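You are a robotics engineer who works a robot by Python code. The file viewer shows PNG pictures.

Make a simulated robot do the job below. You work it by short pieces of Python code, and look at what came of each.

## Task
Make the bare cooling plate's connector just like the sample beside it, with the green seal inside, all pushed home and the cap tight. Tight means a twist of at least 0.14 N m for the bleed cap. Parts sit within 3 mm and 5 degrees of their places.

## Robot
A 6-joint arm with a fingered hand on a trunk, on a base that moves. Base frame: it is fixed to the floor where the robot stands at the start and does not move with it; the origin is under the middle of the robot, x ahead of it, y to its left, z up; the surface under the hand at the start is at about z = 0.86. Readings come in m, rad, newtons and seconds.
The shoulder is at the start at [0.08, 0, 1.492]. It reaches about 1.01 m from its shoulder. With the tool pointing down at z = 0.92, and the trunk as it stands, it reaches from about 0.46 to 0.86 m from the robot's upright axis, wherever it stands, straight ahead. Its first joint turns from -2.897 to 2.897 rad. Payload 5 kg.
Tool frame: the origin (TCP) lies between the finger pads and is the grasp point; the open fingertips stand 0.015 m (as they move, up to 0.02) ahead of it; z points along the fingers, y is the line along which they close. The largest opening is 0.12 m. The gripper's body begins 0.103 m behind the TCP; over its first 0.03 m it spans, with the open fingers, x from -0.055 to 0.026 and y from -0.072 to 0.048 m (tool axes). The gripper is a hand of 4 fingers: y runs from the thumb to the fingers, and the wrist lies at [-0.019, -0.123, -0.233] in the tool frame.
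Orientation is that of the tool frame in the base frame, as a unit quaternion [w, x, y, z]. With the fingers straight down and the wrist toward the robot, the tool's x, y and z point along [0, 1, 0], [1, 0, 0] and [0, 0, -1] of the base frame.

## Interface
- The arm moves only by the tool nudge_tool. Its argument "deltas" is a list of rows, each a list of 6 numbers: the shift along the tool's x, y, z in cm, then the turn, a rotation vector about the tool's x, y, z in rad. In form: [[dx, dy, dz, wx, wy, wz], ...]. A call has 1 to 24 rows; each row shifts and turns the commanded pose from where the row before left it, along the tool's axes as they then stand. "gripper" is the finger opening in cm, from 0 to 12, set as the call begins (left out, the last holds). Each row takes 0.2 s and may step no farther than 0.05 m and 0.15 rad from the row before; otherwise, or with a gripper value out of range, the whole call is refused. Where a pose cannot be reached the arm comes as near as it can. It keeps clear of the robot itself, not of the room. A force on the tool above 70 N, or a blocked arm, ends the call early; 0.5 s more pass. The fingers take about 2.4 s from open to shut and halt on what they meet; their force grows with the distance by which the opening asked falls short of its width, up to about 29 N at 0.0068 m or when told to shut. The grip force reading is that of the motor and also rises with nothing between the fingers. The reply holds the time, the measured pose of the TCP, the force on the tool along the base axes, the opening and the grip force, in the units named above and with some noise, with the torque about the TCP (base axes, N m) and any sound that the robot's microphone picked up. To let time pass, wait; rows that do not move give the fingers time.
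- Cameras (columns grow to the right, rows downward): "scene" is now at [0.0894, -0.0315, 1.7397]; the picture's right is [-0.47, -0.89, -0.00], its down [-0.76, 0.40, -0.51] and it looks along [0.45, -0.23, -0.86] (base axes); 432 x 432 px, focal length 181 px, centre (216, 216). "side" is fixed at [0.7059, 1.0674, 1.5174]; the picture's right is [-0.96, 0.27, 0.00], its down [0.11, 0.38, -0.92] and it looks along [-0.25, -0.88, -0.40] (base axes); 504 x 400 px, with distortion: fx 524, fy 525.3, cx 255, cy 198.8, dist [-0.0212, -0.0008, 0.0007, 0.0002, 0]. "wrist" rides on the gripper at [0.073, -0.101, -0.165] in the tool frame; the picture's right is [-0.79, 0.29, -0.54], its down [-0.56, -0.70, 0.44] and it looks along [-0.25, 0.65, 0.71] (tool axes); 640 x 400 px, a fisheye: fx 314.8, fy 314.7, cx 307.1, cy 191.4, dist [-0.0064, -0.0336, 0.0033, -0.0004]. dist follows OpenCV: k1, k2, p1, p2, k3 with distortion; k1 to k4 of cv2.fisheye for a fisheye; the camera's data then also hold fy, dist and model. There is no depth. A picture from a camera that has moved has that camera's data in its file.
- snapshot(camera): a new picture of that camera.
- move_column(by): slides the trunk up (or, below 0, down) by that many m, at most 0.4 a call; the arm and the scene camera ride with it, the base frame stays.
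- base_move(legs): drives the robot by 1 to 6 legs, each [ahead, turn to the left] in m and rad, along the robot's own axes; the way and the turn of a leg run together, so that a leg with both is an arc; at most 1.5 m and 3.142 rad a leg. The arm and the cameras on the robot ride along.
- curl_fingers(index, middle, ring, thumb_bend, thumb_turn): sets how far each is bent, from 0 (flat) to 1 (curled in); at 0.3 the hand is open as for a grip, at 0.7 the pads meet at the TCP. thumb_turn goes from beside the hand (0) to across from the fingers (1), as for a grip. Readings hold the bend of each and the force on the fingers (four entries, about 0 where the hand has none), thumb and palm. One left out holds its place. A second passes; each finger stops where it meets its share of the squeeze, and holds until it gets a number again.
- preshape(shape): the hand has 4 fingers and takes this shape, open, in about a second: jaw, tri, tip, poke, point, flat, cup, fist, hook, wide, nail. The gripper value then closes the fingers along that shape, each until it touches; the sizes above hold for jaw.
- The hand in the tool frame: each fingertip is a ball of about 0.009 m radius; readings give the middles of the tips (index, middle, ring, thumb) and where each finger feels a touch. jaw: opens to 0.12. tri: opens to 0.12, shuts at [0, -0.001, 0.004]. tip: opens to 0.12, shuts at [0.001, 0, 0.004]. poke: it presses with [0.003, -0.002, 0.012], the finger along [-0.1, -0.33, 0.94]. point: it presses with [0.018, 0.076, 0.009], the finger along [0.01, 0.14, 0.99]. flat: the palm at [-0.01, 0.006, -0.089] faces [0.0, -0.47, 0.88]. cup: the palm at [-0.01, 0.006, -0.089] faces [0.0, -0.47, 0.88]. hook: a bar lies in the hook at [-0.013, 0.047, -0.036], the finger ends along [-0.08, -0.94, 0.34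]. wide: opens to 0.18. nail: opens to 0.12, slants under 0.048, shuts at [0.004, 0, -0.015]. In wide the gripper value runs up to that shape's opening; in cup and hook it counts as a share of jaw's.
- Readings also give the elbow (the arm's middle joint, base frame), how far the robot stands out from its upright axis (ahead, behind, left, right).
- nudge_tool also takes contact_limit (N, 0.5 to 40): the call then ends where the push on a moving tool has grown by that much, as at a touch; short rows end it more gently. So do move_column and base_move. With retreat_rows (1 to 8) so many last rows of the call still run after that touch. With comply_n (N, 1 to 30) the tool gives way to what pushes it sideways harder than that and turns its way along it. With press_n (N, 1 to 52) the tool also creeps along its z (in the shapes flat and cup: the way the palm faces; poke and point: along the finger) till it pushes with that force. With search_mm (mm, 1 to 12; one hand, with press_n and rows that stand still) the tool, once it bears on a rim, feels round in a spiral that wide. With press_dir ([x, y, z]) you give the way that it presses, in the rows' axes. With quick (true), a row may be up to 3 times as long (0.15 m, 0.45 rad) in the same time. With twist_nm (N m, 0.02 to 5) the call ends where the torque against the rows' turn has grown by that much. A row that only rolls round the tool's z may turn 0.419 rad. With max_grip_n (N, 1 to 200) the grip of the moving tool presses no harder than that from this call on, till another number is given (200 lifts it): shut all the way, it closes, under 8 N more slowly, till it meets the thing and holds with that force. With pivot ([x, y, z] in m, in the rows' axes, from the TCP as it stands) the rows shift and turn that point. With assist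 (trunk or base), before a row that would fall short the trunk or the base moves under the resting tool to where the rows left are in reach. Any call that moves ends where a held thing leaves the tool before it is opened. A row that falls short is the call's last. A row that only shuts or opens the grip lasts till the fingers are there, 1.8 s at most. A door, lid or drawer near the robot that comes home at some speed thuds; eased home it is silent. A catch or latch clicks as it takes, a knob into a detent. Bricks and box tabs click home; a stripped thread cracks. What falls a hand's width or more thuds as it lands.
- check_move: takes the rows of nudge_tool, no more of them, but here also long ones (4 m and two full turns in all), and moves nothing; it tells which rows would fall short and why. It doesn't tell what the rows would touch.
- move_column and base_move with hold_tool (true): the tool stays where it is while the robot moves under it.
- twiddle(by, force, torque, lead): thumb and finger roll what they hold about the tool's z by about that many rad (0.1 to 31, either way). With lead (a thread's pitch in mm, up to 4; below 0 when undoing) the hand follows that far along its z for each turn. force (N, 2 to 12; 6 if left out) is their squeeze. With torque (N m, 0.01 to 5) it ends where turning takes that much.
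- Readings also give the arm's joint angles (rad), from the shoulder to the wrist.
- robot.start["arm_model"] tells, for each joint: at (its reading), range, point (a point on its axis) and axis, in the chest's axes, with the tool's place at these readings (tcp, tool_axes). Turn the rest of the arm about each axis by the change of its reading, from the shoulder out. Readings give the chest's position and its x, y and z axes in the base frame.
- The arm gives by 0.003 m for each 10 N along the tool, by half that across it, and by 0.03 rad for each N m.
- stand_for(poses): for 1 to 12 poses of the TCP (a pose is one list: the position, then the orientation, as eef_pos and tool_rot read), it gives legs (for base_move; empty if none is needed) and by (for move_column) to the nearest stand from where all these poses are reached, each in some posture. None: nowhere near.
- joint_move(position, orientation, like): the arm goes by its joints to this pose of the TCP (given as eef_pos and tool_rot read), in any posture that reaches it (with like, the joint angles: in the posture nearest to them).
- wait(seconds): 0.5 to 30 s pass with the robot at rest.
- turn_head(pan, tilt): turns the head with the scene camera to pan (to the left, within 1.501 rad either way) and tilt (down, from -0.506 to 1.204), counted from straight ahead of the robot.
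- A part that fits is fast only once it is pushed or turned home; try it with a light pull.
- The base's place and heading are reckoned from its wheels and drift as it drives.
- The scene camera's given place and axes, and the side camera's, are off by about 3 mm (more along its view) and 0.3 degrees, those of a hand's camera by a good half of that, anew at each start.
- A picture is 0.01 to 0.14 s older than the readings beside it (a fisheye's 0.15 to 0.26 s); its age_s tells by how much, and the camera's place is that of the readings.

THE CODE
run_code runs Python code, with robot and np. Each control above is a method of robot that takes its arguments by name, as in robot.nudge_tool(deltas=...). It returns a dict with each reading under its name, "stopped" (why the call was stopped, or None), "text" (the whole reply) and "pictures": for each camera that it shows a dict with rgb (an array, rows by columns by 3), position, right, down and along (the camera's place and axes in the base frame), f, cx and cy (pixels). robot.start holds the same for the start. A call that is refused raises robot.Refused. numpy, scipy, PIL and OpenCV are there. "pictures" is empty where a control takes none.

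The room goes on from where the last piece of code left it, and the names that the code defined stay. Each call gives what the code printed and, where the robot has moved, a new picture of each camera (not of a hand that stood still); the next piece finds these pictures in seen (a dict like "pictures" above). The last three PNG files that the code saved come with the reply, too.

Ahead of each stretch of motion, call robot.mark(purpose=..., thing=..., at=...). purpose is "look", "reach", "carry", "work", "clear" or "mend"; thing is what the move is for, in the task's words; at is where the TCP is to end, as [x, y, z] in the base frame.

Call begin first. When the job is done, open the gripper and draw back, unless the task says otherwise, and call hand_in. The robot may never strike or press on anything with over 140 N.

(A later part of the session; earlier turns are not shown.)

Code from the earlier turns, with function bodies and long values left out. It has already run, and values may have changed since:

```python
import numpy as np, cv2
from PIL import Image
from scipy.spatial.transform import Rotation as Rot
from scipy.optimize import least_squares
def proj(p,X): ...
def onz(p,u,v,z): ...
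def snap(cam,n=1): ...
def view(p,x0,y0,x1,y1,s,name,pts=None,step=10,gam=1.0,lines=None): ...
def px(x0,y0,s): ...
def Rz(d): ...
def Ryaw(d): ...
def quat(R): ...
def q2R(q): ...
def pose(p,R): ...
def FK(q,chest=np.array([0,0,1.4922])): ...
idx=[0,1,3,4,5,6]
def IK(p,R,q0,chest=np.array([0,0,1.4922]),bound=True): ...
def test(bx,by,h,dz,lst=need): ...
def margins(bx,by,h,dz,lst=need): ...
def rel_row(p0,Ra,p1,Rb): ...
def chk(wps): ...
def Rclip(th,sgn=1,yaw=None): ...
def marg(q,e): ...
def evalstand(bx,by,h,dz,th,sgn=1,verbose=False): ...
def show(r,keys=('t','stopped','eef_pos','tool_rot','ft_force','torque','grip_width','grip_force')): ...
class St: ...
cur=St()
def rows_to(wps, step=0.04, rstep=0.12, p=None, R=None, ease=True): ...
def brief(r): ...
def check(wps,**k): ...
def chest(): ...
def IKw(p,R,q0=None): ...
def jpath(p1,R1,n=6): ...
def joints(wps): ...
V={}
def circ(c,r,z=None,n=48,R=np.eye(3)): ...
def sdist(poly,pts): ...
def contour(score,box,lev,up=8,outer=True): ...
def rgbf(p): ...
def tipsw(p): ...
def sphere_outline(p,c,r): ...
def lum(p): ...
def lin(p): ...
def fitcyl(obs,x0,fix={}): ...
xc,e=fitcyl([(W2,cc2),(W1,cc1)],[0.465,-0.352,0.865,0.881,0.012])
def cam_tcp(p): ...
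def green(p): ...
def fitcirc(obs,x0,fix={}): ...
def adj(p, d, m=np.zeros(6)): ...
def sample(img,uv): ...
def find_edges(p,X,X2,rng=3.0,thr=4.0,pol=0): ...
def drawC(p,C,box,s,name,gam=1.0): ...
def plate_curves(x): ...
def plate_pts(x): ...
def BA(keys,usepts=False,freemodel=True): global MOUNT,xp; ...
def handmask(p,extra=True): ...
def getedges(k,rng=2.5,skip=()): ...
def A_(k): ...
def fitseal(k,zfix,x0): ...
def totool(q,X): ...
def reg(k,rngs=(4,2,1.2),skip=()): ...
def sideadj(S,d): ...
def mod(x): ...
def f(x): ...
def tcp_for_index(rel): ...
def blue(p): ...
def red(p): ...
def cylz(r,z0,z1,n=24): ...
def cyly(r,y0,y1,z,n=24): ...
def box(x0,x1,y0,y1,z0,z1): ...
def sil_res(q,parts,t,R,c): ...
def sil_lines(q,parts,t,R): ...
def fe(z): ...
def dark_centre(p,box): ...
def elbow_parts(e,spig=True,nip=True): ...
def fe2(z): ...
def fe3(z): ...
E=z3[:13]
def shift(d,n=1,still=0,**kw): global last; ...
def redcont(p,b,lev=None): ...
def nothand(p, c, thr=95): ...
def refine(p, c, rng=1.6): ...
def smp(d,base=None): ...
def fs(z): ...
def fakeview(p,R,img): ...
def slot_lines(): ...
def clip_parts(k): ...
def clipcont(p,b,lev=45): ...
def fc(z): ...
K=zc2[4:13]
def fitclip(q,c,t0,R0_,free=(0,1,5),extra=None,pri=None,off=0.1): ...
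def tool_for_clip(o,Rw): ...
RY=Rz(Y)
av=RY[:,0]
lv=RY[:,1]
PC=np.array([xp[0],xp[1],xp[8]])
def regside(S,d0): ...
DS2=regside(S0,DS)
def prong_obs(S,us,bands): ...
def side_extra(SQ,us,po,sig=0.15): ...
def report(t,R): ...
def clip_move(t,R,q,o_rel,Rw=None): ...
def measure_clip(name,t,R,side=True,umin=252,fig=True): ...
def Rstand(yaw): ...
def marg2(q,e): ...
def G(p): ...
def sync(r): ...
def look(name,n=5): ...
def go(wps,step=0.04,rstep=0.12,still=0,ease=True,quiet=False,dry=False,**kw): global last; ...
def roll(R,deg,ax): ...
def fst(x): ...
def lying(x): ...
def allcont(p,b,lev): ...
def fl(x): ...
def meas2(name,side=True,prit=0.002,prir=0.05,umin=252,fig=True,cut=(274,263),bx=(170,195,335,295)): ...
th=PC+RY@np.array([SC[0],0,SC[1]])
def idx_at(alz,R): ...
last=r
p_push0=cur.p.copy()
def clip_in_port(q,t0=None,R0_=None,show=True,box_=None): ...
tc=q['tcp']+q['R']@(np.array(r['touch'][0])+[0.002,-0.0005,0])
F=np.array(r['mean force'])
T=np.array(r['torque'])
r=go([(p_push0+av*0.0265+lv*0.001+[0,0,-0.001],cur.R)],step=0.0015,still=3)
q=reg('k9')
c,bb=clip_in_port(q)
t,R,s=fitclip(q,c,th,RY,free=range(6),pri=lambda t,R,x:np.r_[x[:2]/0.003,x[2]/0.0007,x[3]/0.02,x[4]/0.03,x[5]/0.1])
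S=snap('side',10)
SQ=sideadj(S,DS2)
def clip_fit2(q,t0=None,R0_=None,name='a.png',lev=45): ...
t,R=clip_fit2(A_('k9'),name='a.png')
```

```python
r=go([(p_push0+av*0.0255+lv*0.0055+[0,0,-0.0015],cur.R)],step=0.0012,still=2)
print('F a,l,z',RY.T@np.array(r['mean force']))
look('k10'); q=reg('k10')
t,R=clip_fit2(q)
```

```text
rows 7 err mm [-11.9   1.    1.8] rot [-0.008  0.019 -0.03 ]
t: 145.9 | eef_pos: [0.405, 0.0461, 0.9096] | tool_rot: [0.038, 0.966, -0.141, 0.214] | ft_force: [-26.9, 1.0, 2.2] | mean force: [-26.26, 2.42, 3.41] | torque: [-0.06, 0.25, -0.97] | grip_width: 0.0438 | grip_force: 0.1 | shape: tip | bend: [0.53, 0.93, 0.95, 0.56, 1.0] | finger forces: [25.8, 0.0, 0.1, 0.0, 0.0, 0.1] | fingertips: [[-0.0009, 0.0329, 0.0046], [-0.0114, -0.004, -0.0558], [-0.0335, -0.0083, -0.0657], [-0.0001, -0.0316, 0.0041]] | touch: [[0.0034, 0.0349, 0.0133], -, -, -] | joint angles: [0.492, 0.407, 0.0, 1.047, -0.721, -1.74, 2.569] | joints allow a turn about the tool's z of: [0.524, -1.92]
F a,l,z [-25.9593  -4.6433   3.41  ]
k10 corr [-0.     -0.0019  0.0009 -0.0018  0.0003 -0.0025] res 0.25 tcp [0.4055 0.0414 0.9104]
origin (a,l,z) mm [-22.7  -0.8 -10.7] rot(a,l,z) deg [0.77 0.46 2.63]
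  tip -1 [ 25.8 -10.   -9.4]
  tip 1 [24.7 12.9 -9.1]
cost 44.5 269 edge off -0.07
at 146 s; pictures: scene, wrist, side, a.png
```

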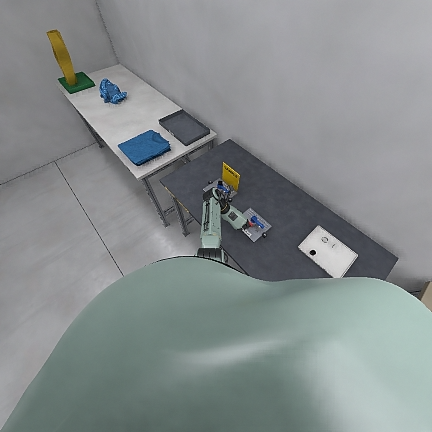

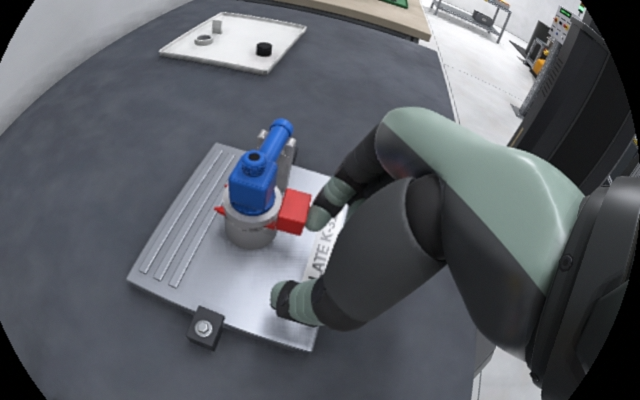

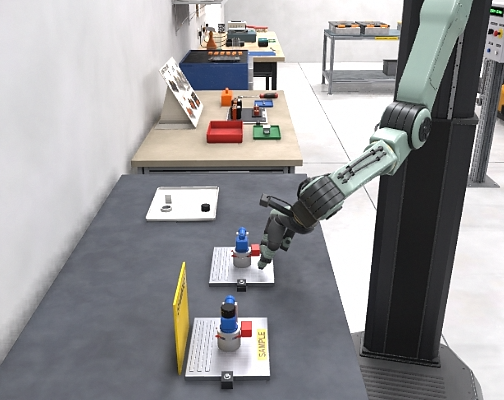

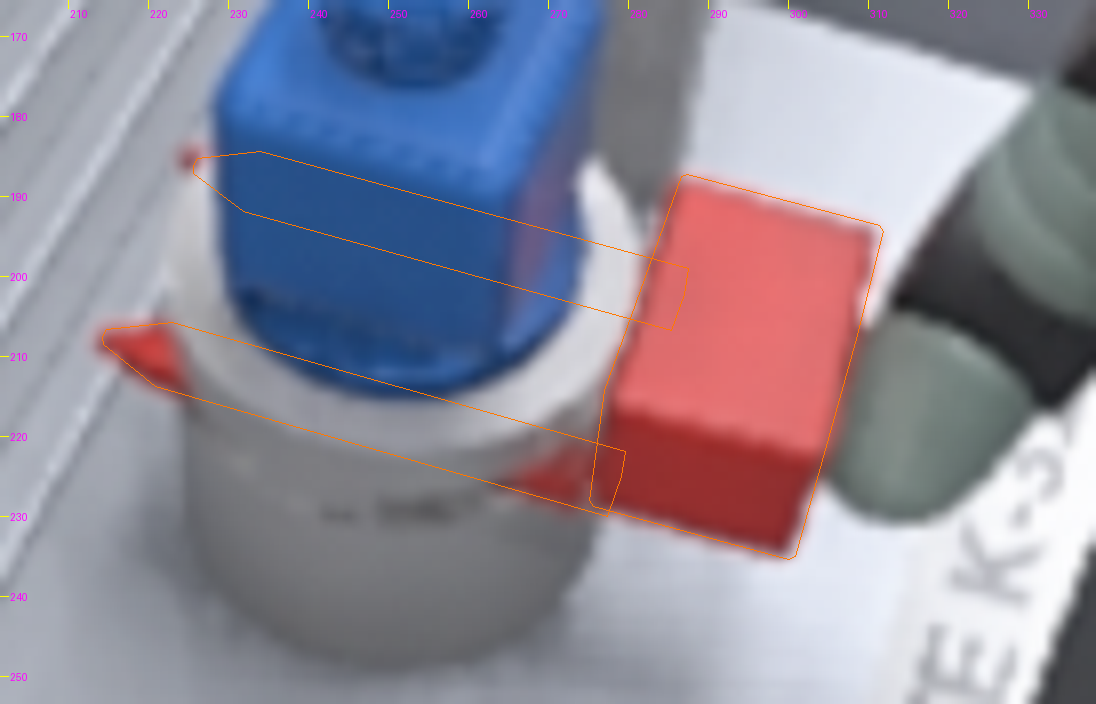

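```python
r=go([(p_push0+av*0.0245+lv*0.0095+[0,0,-0.0015],cur.R)],step=0.0012,still=2)
print('F a,l,z',RY.T@np.array(r['mean force']))
look('k11'); q=reg('k11')
t,R=clip_fit2(q)
```

```text
rows 7 err mm [-12.8   0.7  -1.2] rot [-0.001  0.022 -0.022]
t: 147.8 | eef_pos: [0.4042, 0.05, 0.9066] | tool_rot: [0.034, 0.967, -0.138, 0.212] | ft_force: [-23.6, 2.9, -5.3] | mean force: [-24.62, 1.27, -1.41] | torque: [0.17, 0.15, -0.67] | grip_width: 0.0399 | grip_force: 0.0 | shape: tip | bend: [0.61, 0.93, 0.95, 0.56, 1.0] | finger forces: [24.0, 0.0, 0.0, 0.0, 0.0, 0.0] | fingertips: [[0.0014, 0.0229, 0.004], [-0.0114, -0.004, -0.0558], [-0.0335, -0.0083, -0.0657], [-0.0001, -0.0316, 0.0041]] | touch: [[0.0054, 0.0255, 0.0106], -, -, -] | joint angles: [0.489, 0.408, 0.0, 1.038, -0.716, -1.728, 2.573] | joints allow a turn about the tool's z of: [0.524, -1.92]
F a,l,z [-24.0727  -5.3163  -1.41  ]
k11 corr [-0.0005 -0.0014 -0.0004 -0.0015  0.0007 -0.0025] res 0.22 tcp [0.4061 0.0456 0.9075]
origin (a,l,z) mm [-21.5   2.4 -10.8] rot(a,l,z) deg [-0.1  -2.43 -5.55]
  tip -1 [ 25.1 -13.7  -7. ]
  tip 1 [27.3  9.2 -7. ]
cost 38.3 255 edge off 0.19
at 148 s; pictures: scene, wrist, side, a.png
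```

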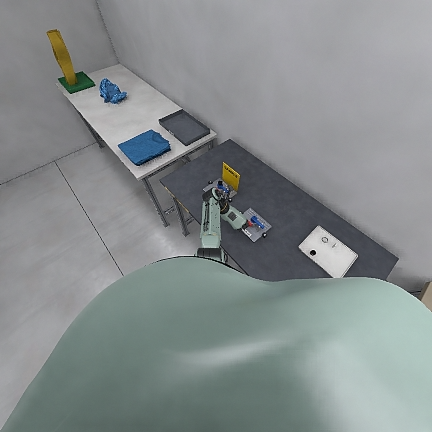

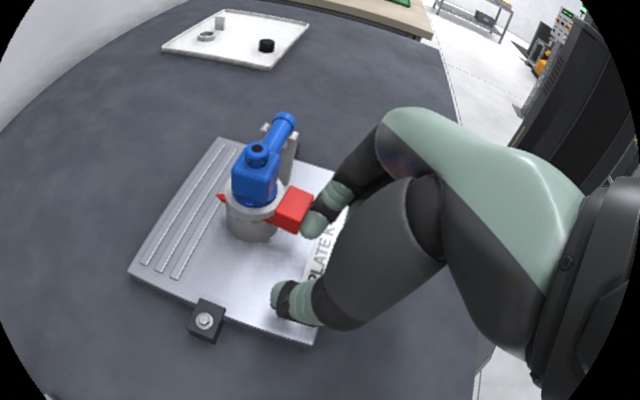

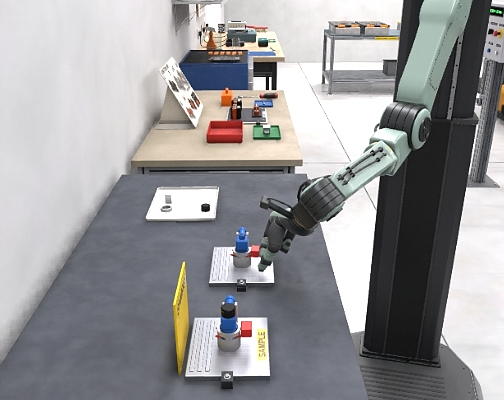

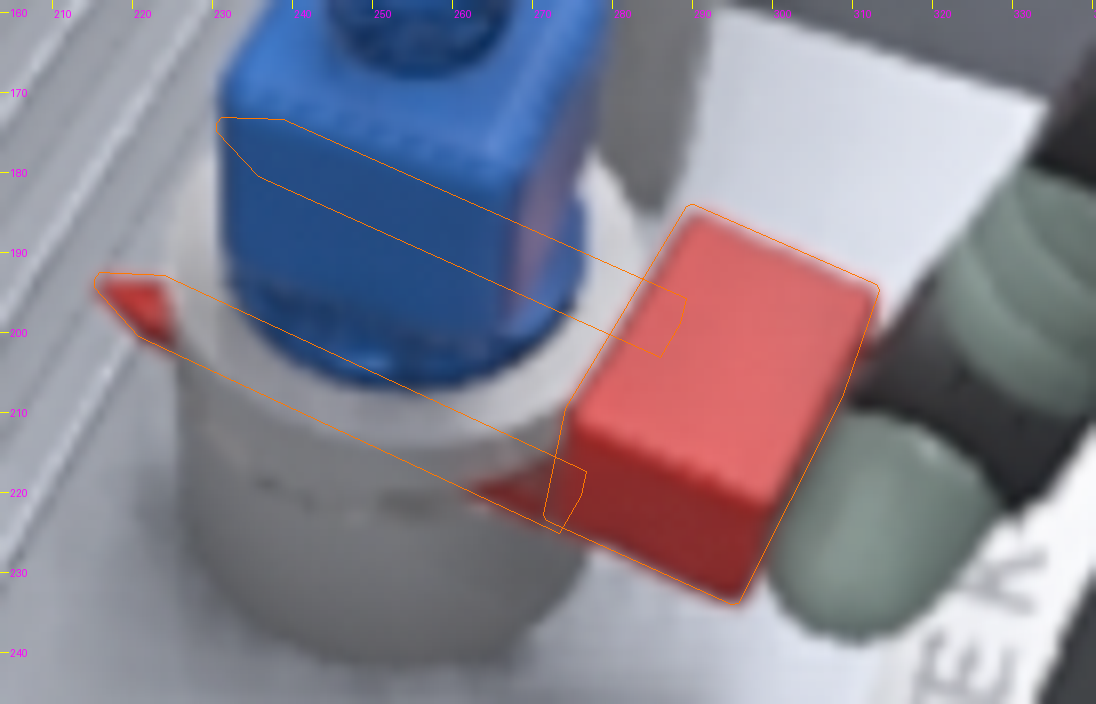

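```python
r=go([(p_push0+av*0.013+lv*0.0085+[0,0,-0.0015],cur.R)],step=0.002,still=2)
print('F a,l,z',RY.T@np.array(r['mean force']))
look('k12'); q=reg('k12')
t,R=clip_fit2(q)
ci=q['tcp']+q['R']@(np.array(r['fingertips'][0])+[0.002,-0.0005,0]); print('index',RY.T@(ci-PC)*1000)
S=snap('side',10); SQ=sideadj(S,DS2)
view(SQ,222,222,282,272,16,'b.png',step=5)
```

```text
rows 9 err mm [-1.7  2.8  1. ] rot [ 0.001  0.004 -0.005]
t: 150.0 | eef_pos: [0.4039, 0.0542, 0.9088] | tool_rot: [0.03, 0.966, -0.13, 0.221] | ft_force: [-4.8, 3.8, -1.0] | mean force: [-5.19, 3.75, -0.5] | torque: [0.03, 0.03, -0.16] | grip_width: 0.0424 | grip_force: 0.0 | shape: tip | bend: [0.55, 0.93, 0.95, 0.56, 1.0] | finger forces: [6.1, 0.0, 0.1, 0.0, 0.1, 0.0] | fingertips: [[0.0002, 0.0307, 0.0046], [-0.0114, -0.004, -0.0558], [-0.0335, -0.0083, -0.0657], [-0.0001, -0.0316, 0.0041]] | touch: [[0.0056, 0.0328, 0.0085], -, -, -] | joint angles: [0.478, 0.386, 0.0, 1.082, -0.726, -1.726, 2.566] | joints allow a turn about the tool's z of: [0.524, -1.92]
F a,l,z [-5.9997  2.2364 -0.5   ]
k12 corr [ 0.0009 -0.0019 -0.0004 -0.0018 -0.0004 -0.0017] res 0.28 tcp [0.4052 0.0485 0.9092]
origin (a,l,z) mm [-21.9  -0.2 -10.8] rot(a,l,z) deg [-0.42 -1.01 -1.06]
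  tip -1 [ 25.9 -12.5  -8.1]
  tip 1 [26.3 10.4 -8.2]
cost 33.0 255 edge off -0.05
index [-47.3061   7.9846  -4.9559]
at 150 s; pictures: scene, wrist, side, a.png, b.png
```

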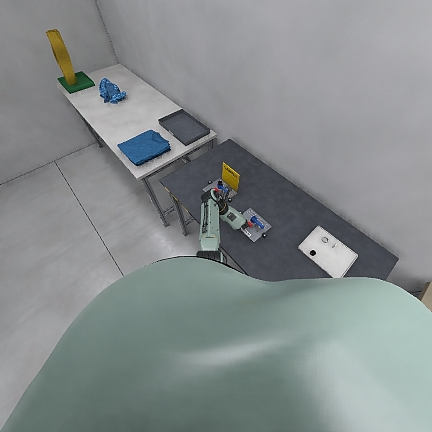

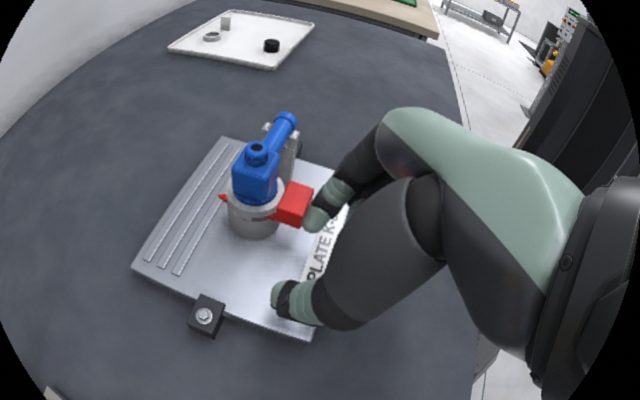

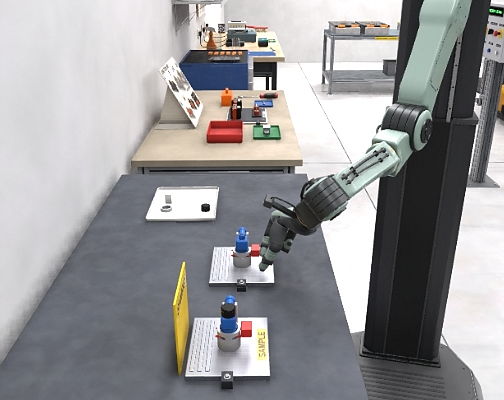

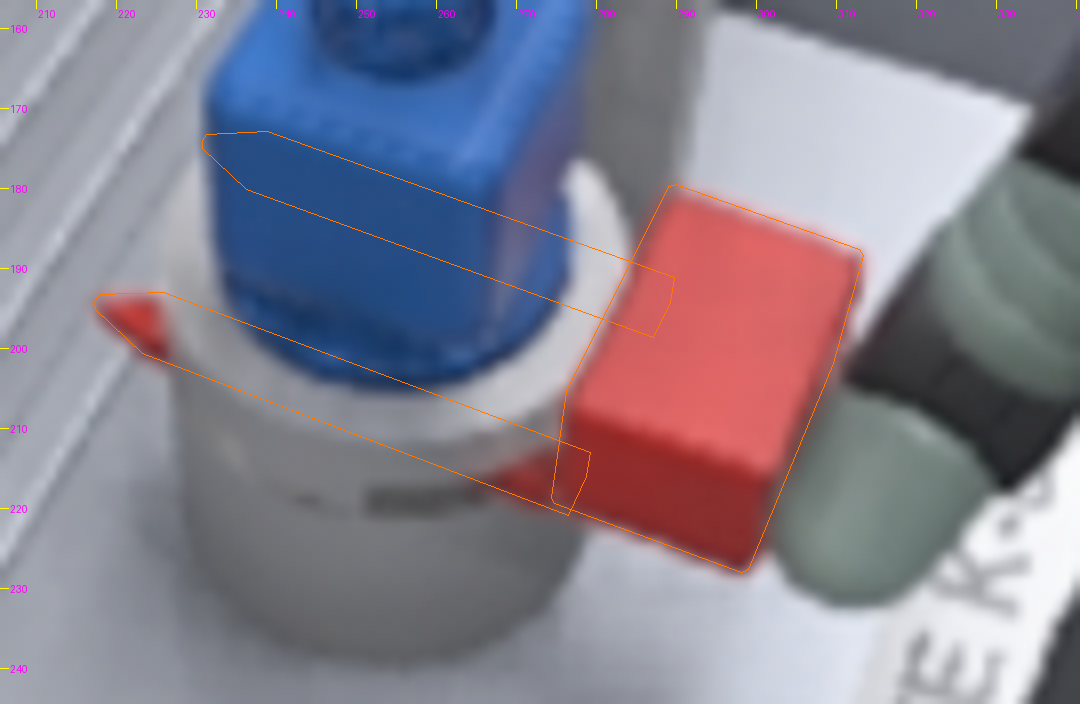

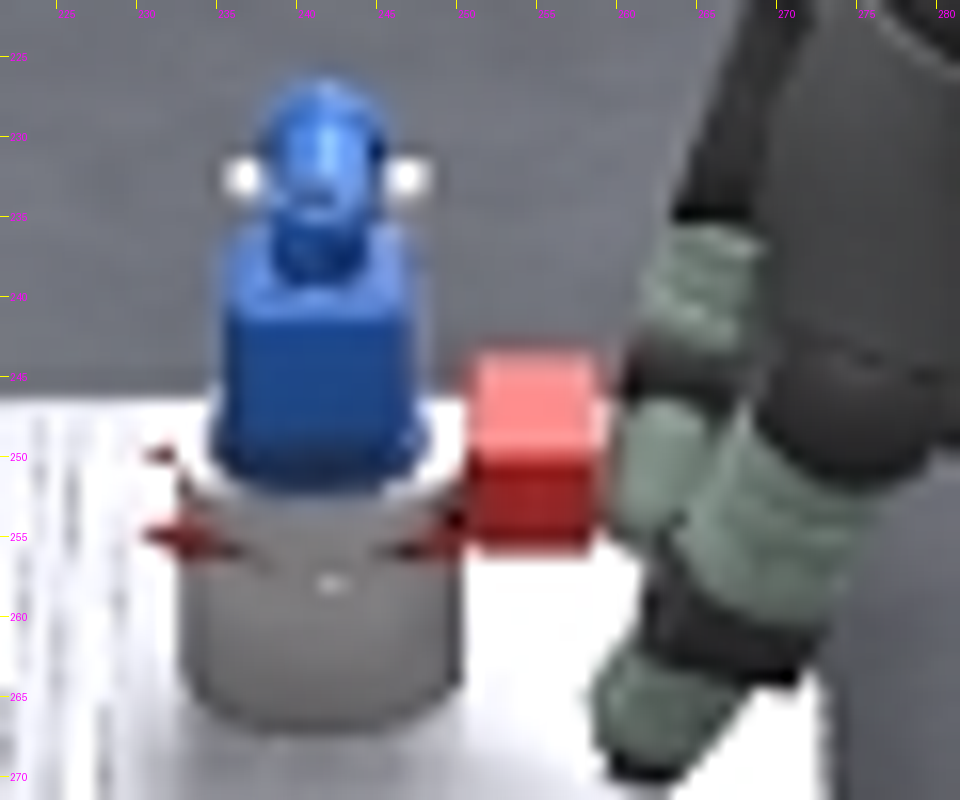

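```python
print('E',E,'xc',xc)
view(q,245,25,300,70,16,'a.png',step=5,lines=[circ(np.array([0.469,-0.352,0.881]),0.013)] )
view(SQ,190,195,225,225,24,'b.png',step=5,lines=[circ(np.array([0.469,-0.352,0.881]),0.013)])
```

```text
E [0.0131 0.0293 0.017  0.0039 0.0072 0.0406 0.0081 0.0153 0.0693 0.0092 0.0082 0.0114 0.0202] xc [ 0.4709 -0.3507  0.8654  0.8807  0.0132]
at 150 s; pictures: a.png, b.png
```

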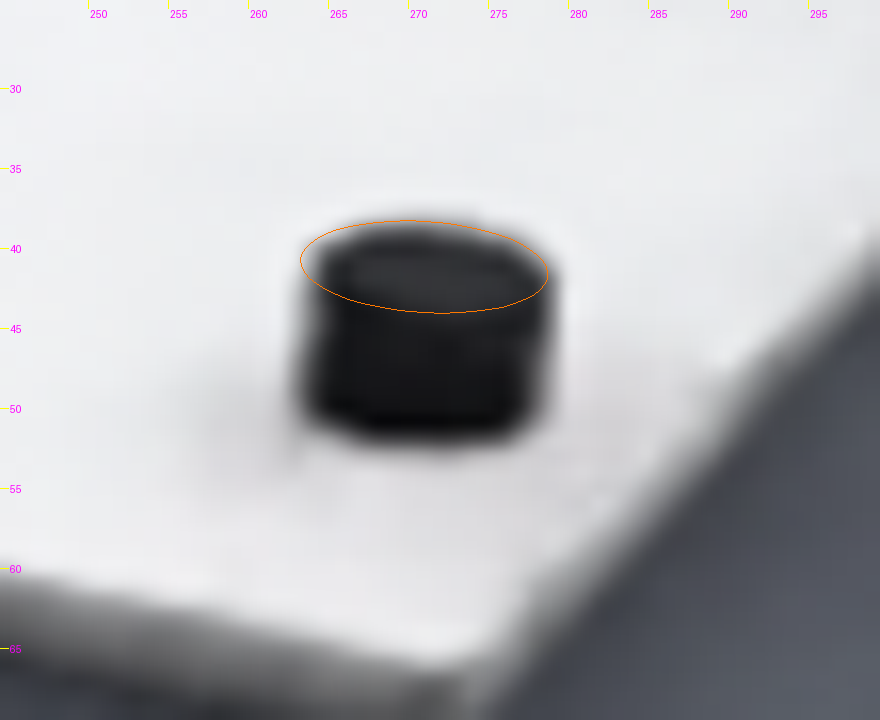

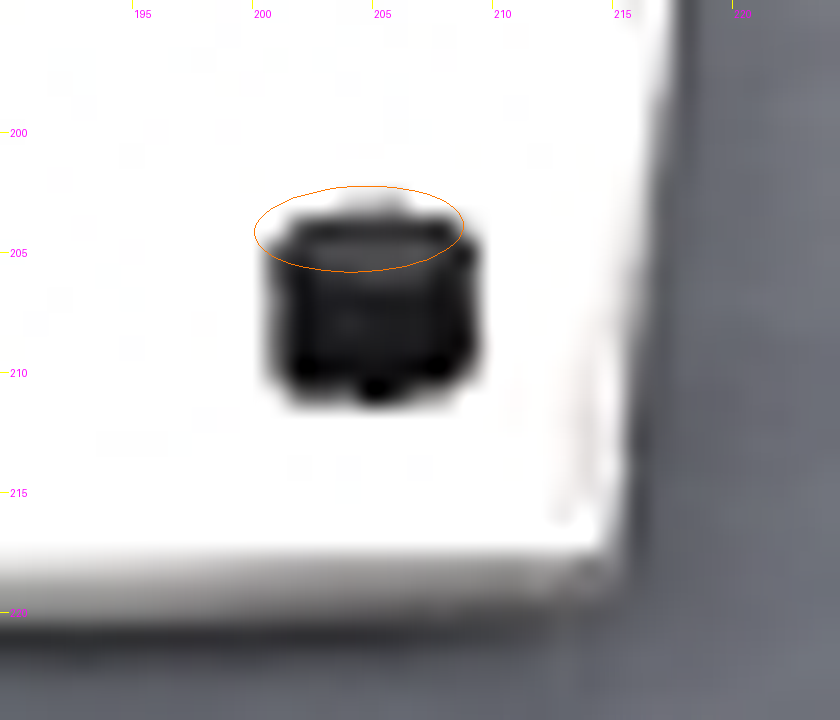

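```python
capP=np.array([0.4685,-0.351,0.8805])
for nm,p in (('cap',capP),('cap+5',capP+[0,0,0.05]),('nip',PC+[0,0,0.046]),('nip+3',PC+[0,0,0.075])):
    print(nm)
    for yw in (60,30,0,-15,-30,-45,-60,-80,-105):
        qq,e=IKw(p,Ryaw(yw)); print('  ',yw,np.round(qq[idx],2),round(e,4))
print(last['trunk travel left (down, up)'],last['chest position'],last['stands out'])
```

```text
cap
   60 [ 1.68  0.89  0.21 -2.46  1.19  1.2 ] 0.0272
   30 [ 1.69  0.93  0.03 -2.33  0.87  1.48] 0.0126
   0 [ 1.62  0.43  1.02  0.41 -0.92 -0.71] 0.0
   -15 [ 1.57  0.37  1.11  0.19 -0.86 -0.31] 0.0
   -30 [ 1.51  0.35  1.14 -0.07 -0.85  0.11] 0.0
   -45 [ 1.45  0.36  1.13 -0.31 -0.91  0.53] 0.0
   -60 [ 1.39  0.4   1.07 -0.49 -1.02  0.9 ] 0.0
   -80 [ 1.33  0.5   0.9  -0.63 -1.18  1.32] 0.0
   -105 [ 1.3   0.77  0.41 -0.68 -1.28  1.84] 0.0
cap+5
   60 [ 1.69  0.95  0.21 -2.47  1.28  1.24] 0.0065
   30 [ 1.68  0.58  0.92  0.61 -1.26 -1.26] 0.0
   0 [ 1.62  0.4   1.21  0.37 -1.07 -0.64] 0.0
   -15 [ 1.57  0.36  1.28  0.17 -1.02 -0.28] 0.0
   -30 [ 1.51  0.34  1.32 -0.06 -1.01  0.1 ] 0.0
   -45 [ 1.45  0.34  1.3  -0.28 -1.06  0.47] 0.0
   -60 [ 1.39  0.38  1.25 -0.45 -1.16  0.81] 0.0
   -80 [ 1.33  0.47  1.1  -0.6  -1.32  1.21] 0.0
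   -105 [ 1.3   0.65  0.79 -0.65 -1.49  1.68] 0.0
nip
   60 [ 1.13  0.34  1.39  0.57 -1.43 -1.1 ] 0.0
   30 [ 1.05  0.2   1.58  0.31 -1.22 -0.53] 0.0
   0 [ 0.92  0.15  1.65 -0.1  -1.17  0.16] 0.0
   -15 [ 0.84  0.16  1.64 -0.3  -1.23  0.51] 0.0
   -30 [ 0.78  0.2   1.59 -0.47 -1.34  0.82] 0.0
   -45 [ 0.73  0.26  1.5  -0.58 -1.47  1.1 ] 0.0
   -60 [ 0.7   0.34  1.39 -0.64 -1.61  1.35] 0.0
   -80 [ 0.69  0.45  1.21 -0.64 -1.77  1.68] 0.0
   -105 [ 0.72  0.62  0.92 -0.55 -1.9   2.1 ] 0.0
nip+3
   60 [ 1.13  0.34  1.47  0.57 -1.5  -1.05] 0.0
   30 [ 1.05  0.21  1.66  0.31 -1.3  -0.5 ] 0.0
   0 [ 0.92  0.16  1.72 -0.1  -1.25  0.16] 0.0
   -15 [ 0.84  0.17  1.71 -0.3  -1.31  0.48] 0.0
   -30 [ 0.78  0.21  1.66 -0.46 -1.41  0.78] 0.0
   -45 [ 0.73  0.27  1.58 -0.57 -1.54  1.05] 0.0
   -60 [ 0.7   0.34  1.47 -0.64 -1.67  1.3 ] 0.0
   -80 [ 0.69  0.46  1.29 -0.66 -1.83  1.63] 0.0
   -105 [ 0.72  0.61  1.02 -0.56 -1.98  2.05] 0.0
[-0.826, 0.014] [-0.1502, -0.1596, 1.546] [0.607, 0.296, 0.338, 0.406]
at 150 s; pictures: none, as the robot has not moved
```

```python
view(q,160,0,325,80,7,'a.png',step=10)
view(SQ,140,180,225,228,13,'b.png',step=5)
print([ (k,np.round(V[k]['tcp'],3)) for k in V])
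```

```text
[('seal_hi', array([ 0.443, -0.398,  0.936])), ('seal_lo', array([ 0.452, -0.394,  0.88 ])), ('seal_grip', array([ 0.451, -0.394,  0.882])), ('port_short', array([ 0.436, -0.14 ,  0.964])), ('seal2_hi', array([ 0.408, -0.121,  0.896])), ('seal2_lo', array([ 0.408, -0.125,  0.874])), ('seal2_grip', array([ 0.407, -0.124,  0.876])), ('seal_port', array([ 0.447, -0.   ,  0.937])), ('seal_touch', array([ 0.445, -0.008,  0.926])), ('seal_rel', array([ 0.445, -0.008,  0.926])), ('seal_fix', array([ 0.417, -0.006,  0.935])), ('seal_in', array([ 0.417, -0.006,  0.935])), ('elbow_hi', array([ 0.564, -0.379,  0.951])), ('w0', array([ 0.184, -0.567,  1.082])), ('w1', array([ 0.042, -0.724,  1.083])), ('elbow_lo', array([ 0.578, -0.387,  0.908])), ('elbow_grip', array([ 0.579, -0.387,  0.908])), ('elbow_port', array([ 0.444, -0.005,  0.965])), ('elbow_in1', array([ 0.443, -0.005,  0.933])), ('elbow_in2', array([ 0.442, -0.006,  0.932])), ('elbow_pull', array([ 0.443, -0.004,  0.931])), ('elbow_pull2', array([ 0.442, -0.006,  0.932])), ('after_elbow', array([ 0.442, -0.007,  1.077])), ('clip_hi', array([ 0.52 , -0.486,  0.904])), ('clip_lo', array([ 0.526, -0.483,  0.88 ])), ('clip_grip', array([ 0.524, -0.485,  0.881])), ('clip_pre', array([0.358, 0.021, 0.913])), ('clip_mouth', array([0.366, 0.019, 0.912])), ('clip_in1', array([0.382, 0.014, 0.913])), ('clip_in2', array([0.411, 0.005, 0.914])), ('clip_in3', array([0.411, 0.005, 0.914])), ('clip_in4', array([0.418, 0.006, 0.916])), ('clip_in5', array([ 0.421, -0.001,  0.912])), ('turned', array([0.376, 0.011, 0.952])), ('tip_pre', array([ 0.283, -0.023,  0.934])), ('tipped', array([ 0.323, -0.038,  0.917])), ('clip2_hi', array([ 0.308, -0.036,  0.899])), ('clip2_lo', array([ 0.306, -0.036,  0.877])), ('clip2_grip', array([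 0.306, -0.036,  0.877])), ('clip2_grip2', array([ 0.306, -0.036,  0.877])), ('clip2_grip3', array([ 0.306, -0.036,  0.877])), ('k0', array([ 0.306, -0.036,  0.877])), ('k1', array([0.356, 0.023, 0.913])), ('k2', array([0.362, 0.023, 0.915])), ('k3', array([0.409, 0.011, 0.914])), ('k4', array([0.413, 0.01 , 0.915])), ('k5', array([0.409, 0.012, 0.914])), ('k6', array([0.406, 0.012, 0.913])), ('k7', array([0.394, 0.046, 0.911])), ('k8', array([0.403, 0.041, 0.912])), ('k9', array([0.404, 0.042, 0.911])), ('k10', array([0.406, 0.043, 0.909])), ('k11', array([0.407, 0.047, 0.908])), ('k12', array([0.404, 0.05 , 0.91 ]))]
at 150 s; pictures: a.png, b.png
```

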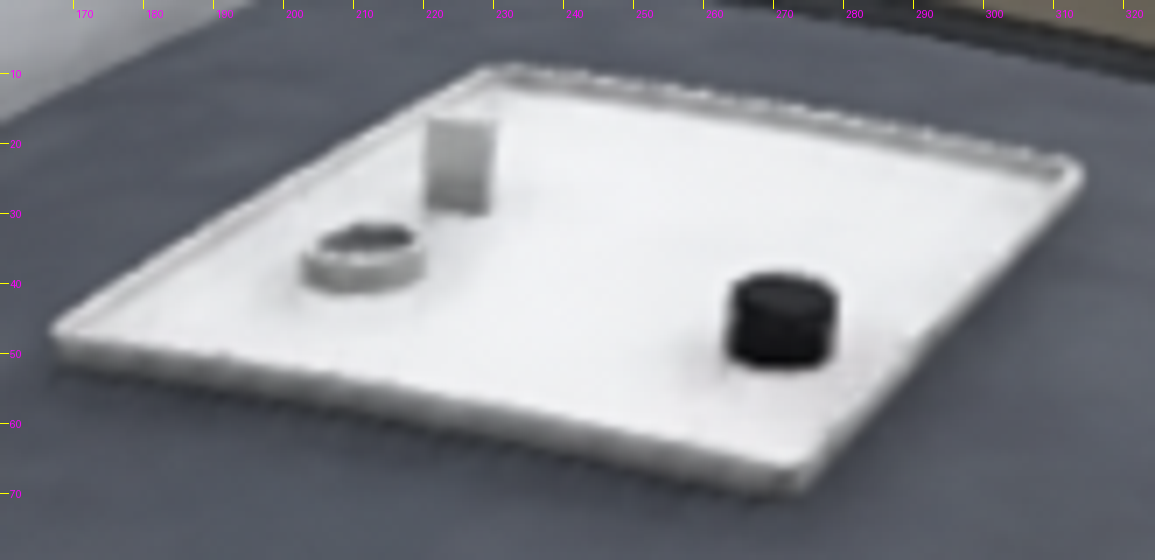

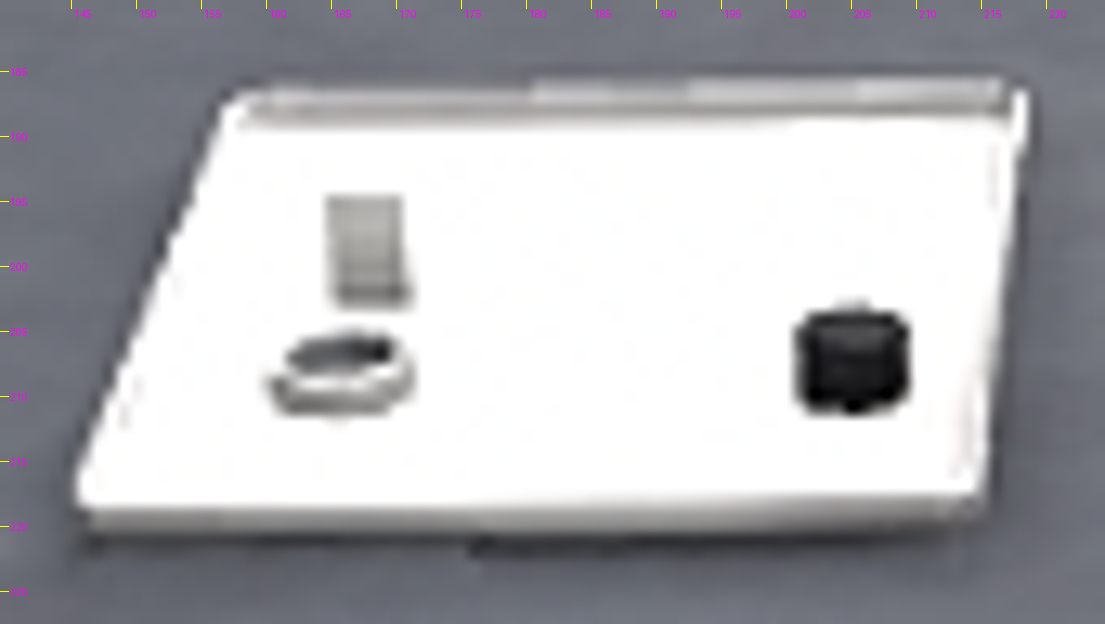

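```python
for zt in (0.871,):
    cs=[onz(q,u,v,zt) for u,v in ((167,46),(230,9),(314.5,23.5),(274,67))]
    print(np.round(cs,4))
    d=cs[2]-cs[3]; d/=np.linalg.norm(d); print('near rim dir',np.degrees(np.arctan2(d[1],d[0])),'dist',np.cross(d,capP-cs[3])[2])
    d=cs[0]-cs[3]; d/=np.linalg.norm(d); print('left rim dir',np.degrees(np.arctan2(d[1],d[0])),'dist',np.cross(d,capP-cs[3])[2])
qa=A_('seal_hi'); Image.fromarray(qa['rgb']).resize((1280,800),Image.BICUBIC).save('a.png')
qa=A_('elbow_hi'); Image.fromarray(qa['rgb']).resize((1280,800),Image.BICUBIC).save('b.png')
```

```text
[[ 0.6486 -0.3312  0.871 ]
 [ 0.5882 -0.5581  0.871 ]
 [ 0.3943 -0.5085  0.871 ]
 [ 0.4545 -0.2747  0.871 ]]
near rim dir -104.43871797174316 dist 0.03259231483510713
left rim dir -16.23480435965535 dist -0.06932444444542002
at 150 s; pictures: a.png, b.png
```

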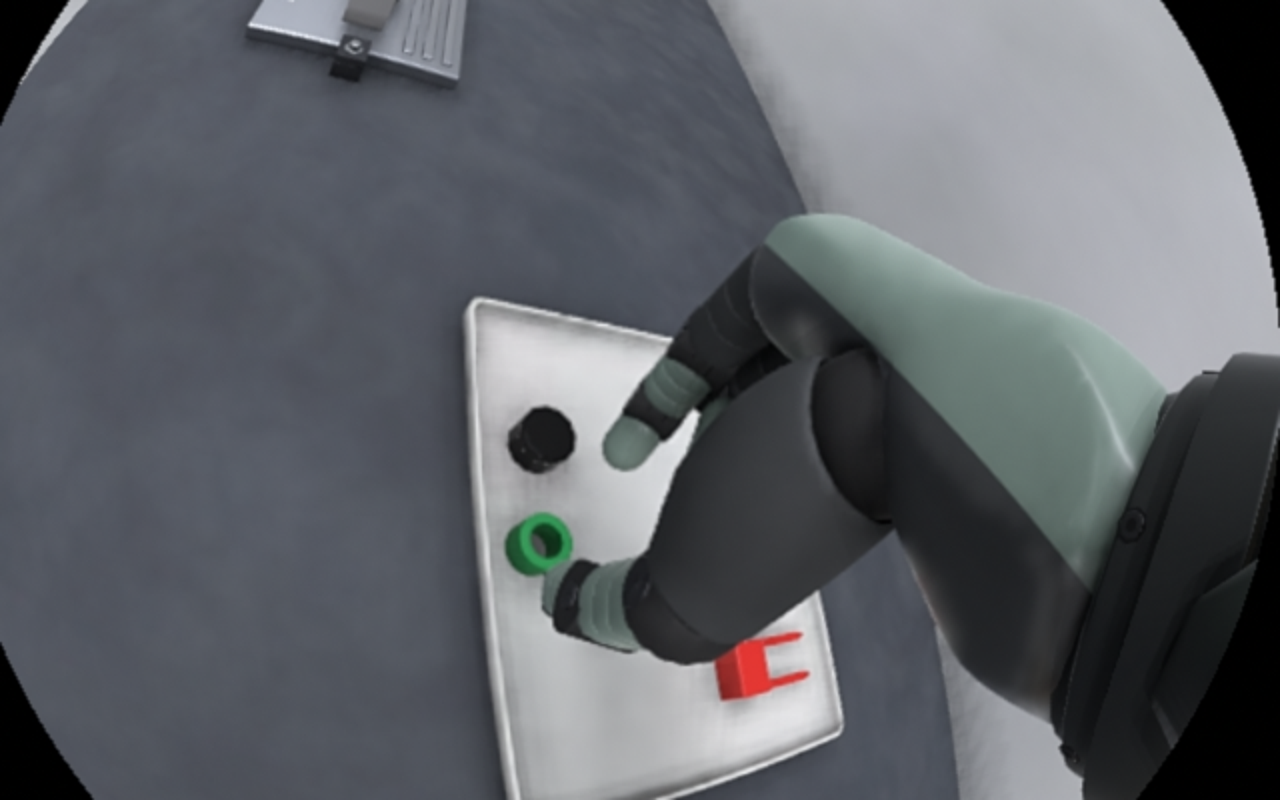

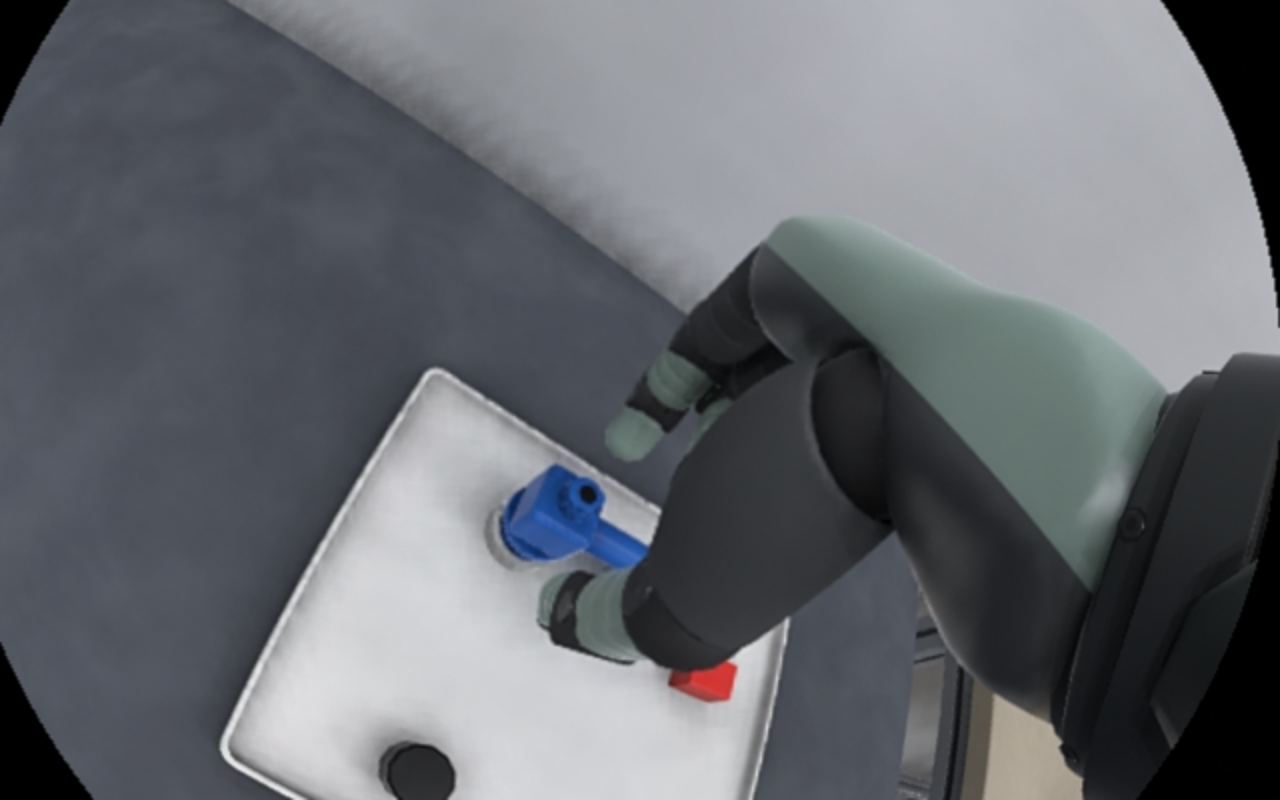

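```python
def Rlean(yaw,th):
    # tool at heading yaw, leaning about its y so that the fingers point along +x(tool at rest)
    return Rclip(th,-1,yaw+90)
print(np.round(Rlean(-80,0)-Ryaw(-80),3))
def P_(a,l,z): return PC+RY@np.array([a,l,z])/1000.
pinch=np.array([0.0025,-0.0005,0])
Rcap=Ryaw(-80); pCapHi=capP+[0,0,0.03]-Rcap@pinch
print(RY.T@(cur.p-PC)*1000)
w1=(cur.p-av*0.017+[0,0,0.003],cur.R)
wps=[(P_(-76,12,22),Rlean(-103,23)),(P_(-62,-90,35),Rlean(-97,16)),(P_(20,-220,30),Rlean(-87,6)),(pCapHi+[0,0.025,0.012],Rlean(-81,1)),(pCapHi,Rcap)]
joints([w1]+wps)
rows=rows_to([w1],0.006,0.1,ease=False)+rows_to(wps,0.032,0.1,p=w1[0],R=w1[1])+[[0.]*6]
print(len(rows),robot.check_move(deltas=rows)['text'])
```

```text
[[ 0. -0.  0.]
 [-0. -0.  0.]
 [ 0. -0. -0.]]
[-49.695   38.182   -3.2422]
[0.39  0.053 0.911] [-107.   -25.    -7.4] [ 0.46  0.35  1.14 -0.73 -1.75  2.56] 0.0
[0.374 0.03  0.933] [-104.1  -22.4   -5.5] [ 0.5   0.27  1.35 -0.72 -1.82  2.4 ] 0.0
[ 0.361 -0.072  0.946] [-97.3 -15.9  -2. ] [ 0.72  0.13  1.61 -0.71 -1.78  2.  ] 0.0
[ 0.405 -0.219  0.941] [-87.   -6.    0.3] [ 1.09  0.22  1.51 -0.64 -1.57  1.48] 0.0
[ 0.466 -0.327  0.922] [-81.   -1.    0.2] [ 1.29  0.44  1.13 -0.61 -1.33  1.28] 0.0
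[ 0.466 -0.352  0.91 ] [-80.   0.  -0.] [ 1.34  0.47  1.04 -0.61 -1.27  1.25] 0.0
19 every row is in reach
fingertips at the last pose, as now bent (base frame): [[0.473, -0.377, 0.907], [0.455, -0.344, 0.968], [0.434, -0.344, 0.977], [0.462, -0.316, 0.908]]
at 150 s; pictures: scene, wrist, side
```

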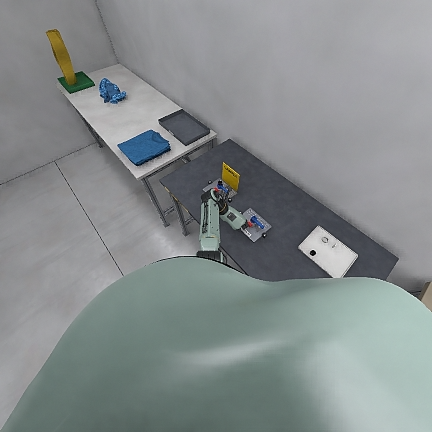

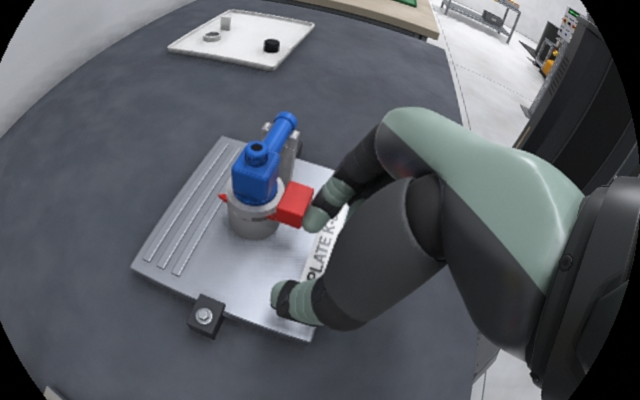

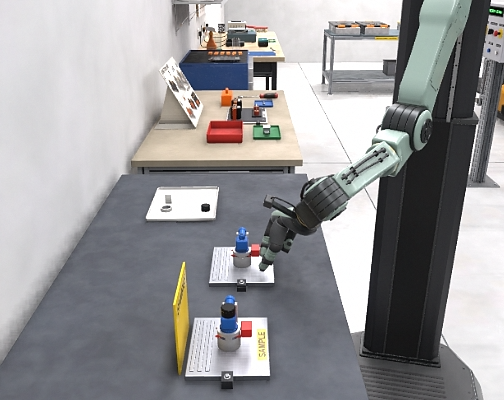

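```python
w1=(cur.p-av*0.017,cur.R)
robot.mark(purpose='clear',thing='red clip',at=[float(x) for x in w1[0]])
r=go([w1],step=0.005,still=1)
look('k13'); q=reg('k13')
t,R=clip_fit2(q)
S=snap('side',10); SQ=sideadj(S,DS2)
view(SQ,222,222,282,272,16,'b.png',step=5,lines=sil_lines(SQ,clip_parts(K),th,RY)[:1])
```

```text
rows 6 err mm [-1.7  2.   0.2] rot [-0.001  0.     0.001]
t: 151.4 | eef_pos: [0.3875, 0.0578, 0.908] | tool_rot: [0.03, 0.966, -0.127, 0.223] | ft_force: [-0.5, 0.4, 0.2] | torque: [0.03, 0.0, -0.01] | grip_width: 0.0417 | grip_force: 0.0 | shape: tip | bend: [0.55, 0.93, 0.95, 0.56, 1.0] | finger forces: [0.0, 0.0, 0.0, 0.0, 0.1, 0.1] | fingertips: [[0.0002, 0.0307, 0.0046], [-0.0114, -0.004, -0.0558], [-0.0335, -0.0083, -0.0657], [-0.0001, -0.0316, 0.0041]] | joint angles: [0.452, 0.351, 0.0, 1.134, -0.726, -1.752, 2.569] | joints allow a turn about the tool's z of: [0.524, -2.094]
k13 corr [ 0.0003 -0.0017  0.0003 -0.0014  0.0001 -0.0024] res 0.42 tcp [0.3913 0.052  0.9094]
origin (a,l,z) mm [-21.9  -0.  -10.8] rot(a,l,z) deg [-0.32 -2.28 -0.38]
  tip -1 [ 26.  -11.8  -7. ]
  tip 1 [26.1 11.2 -7.1]
cost 30.9 249 edge off 0.0
at 151 s; pictures: scene, wrist, side, a.png, b.png
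```

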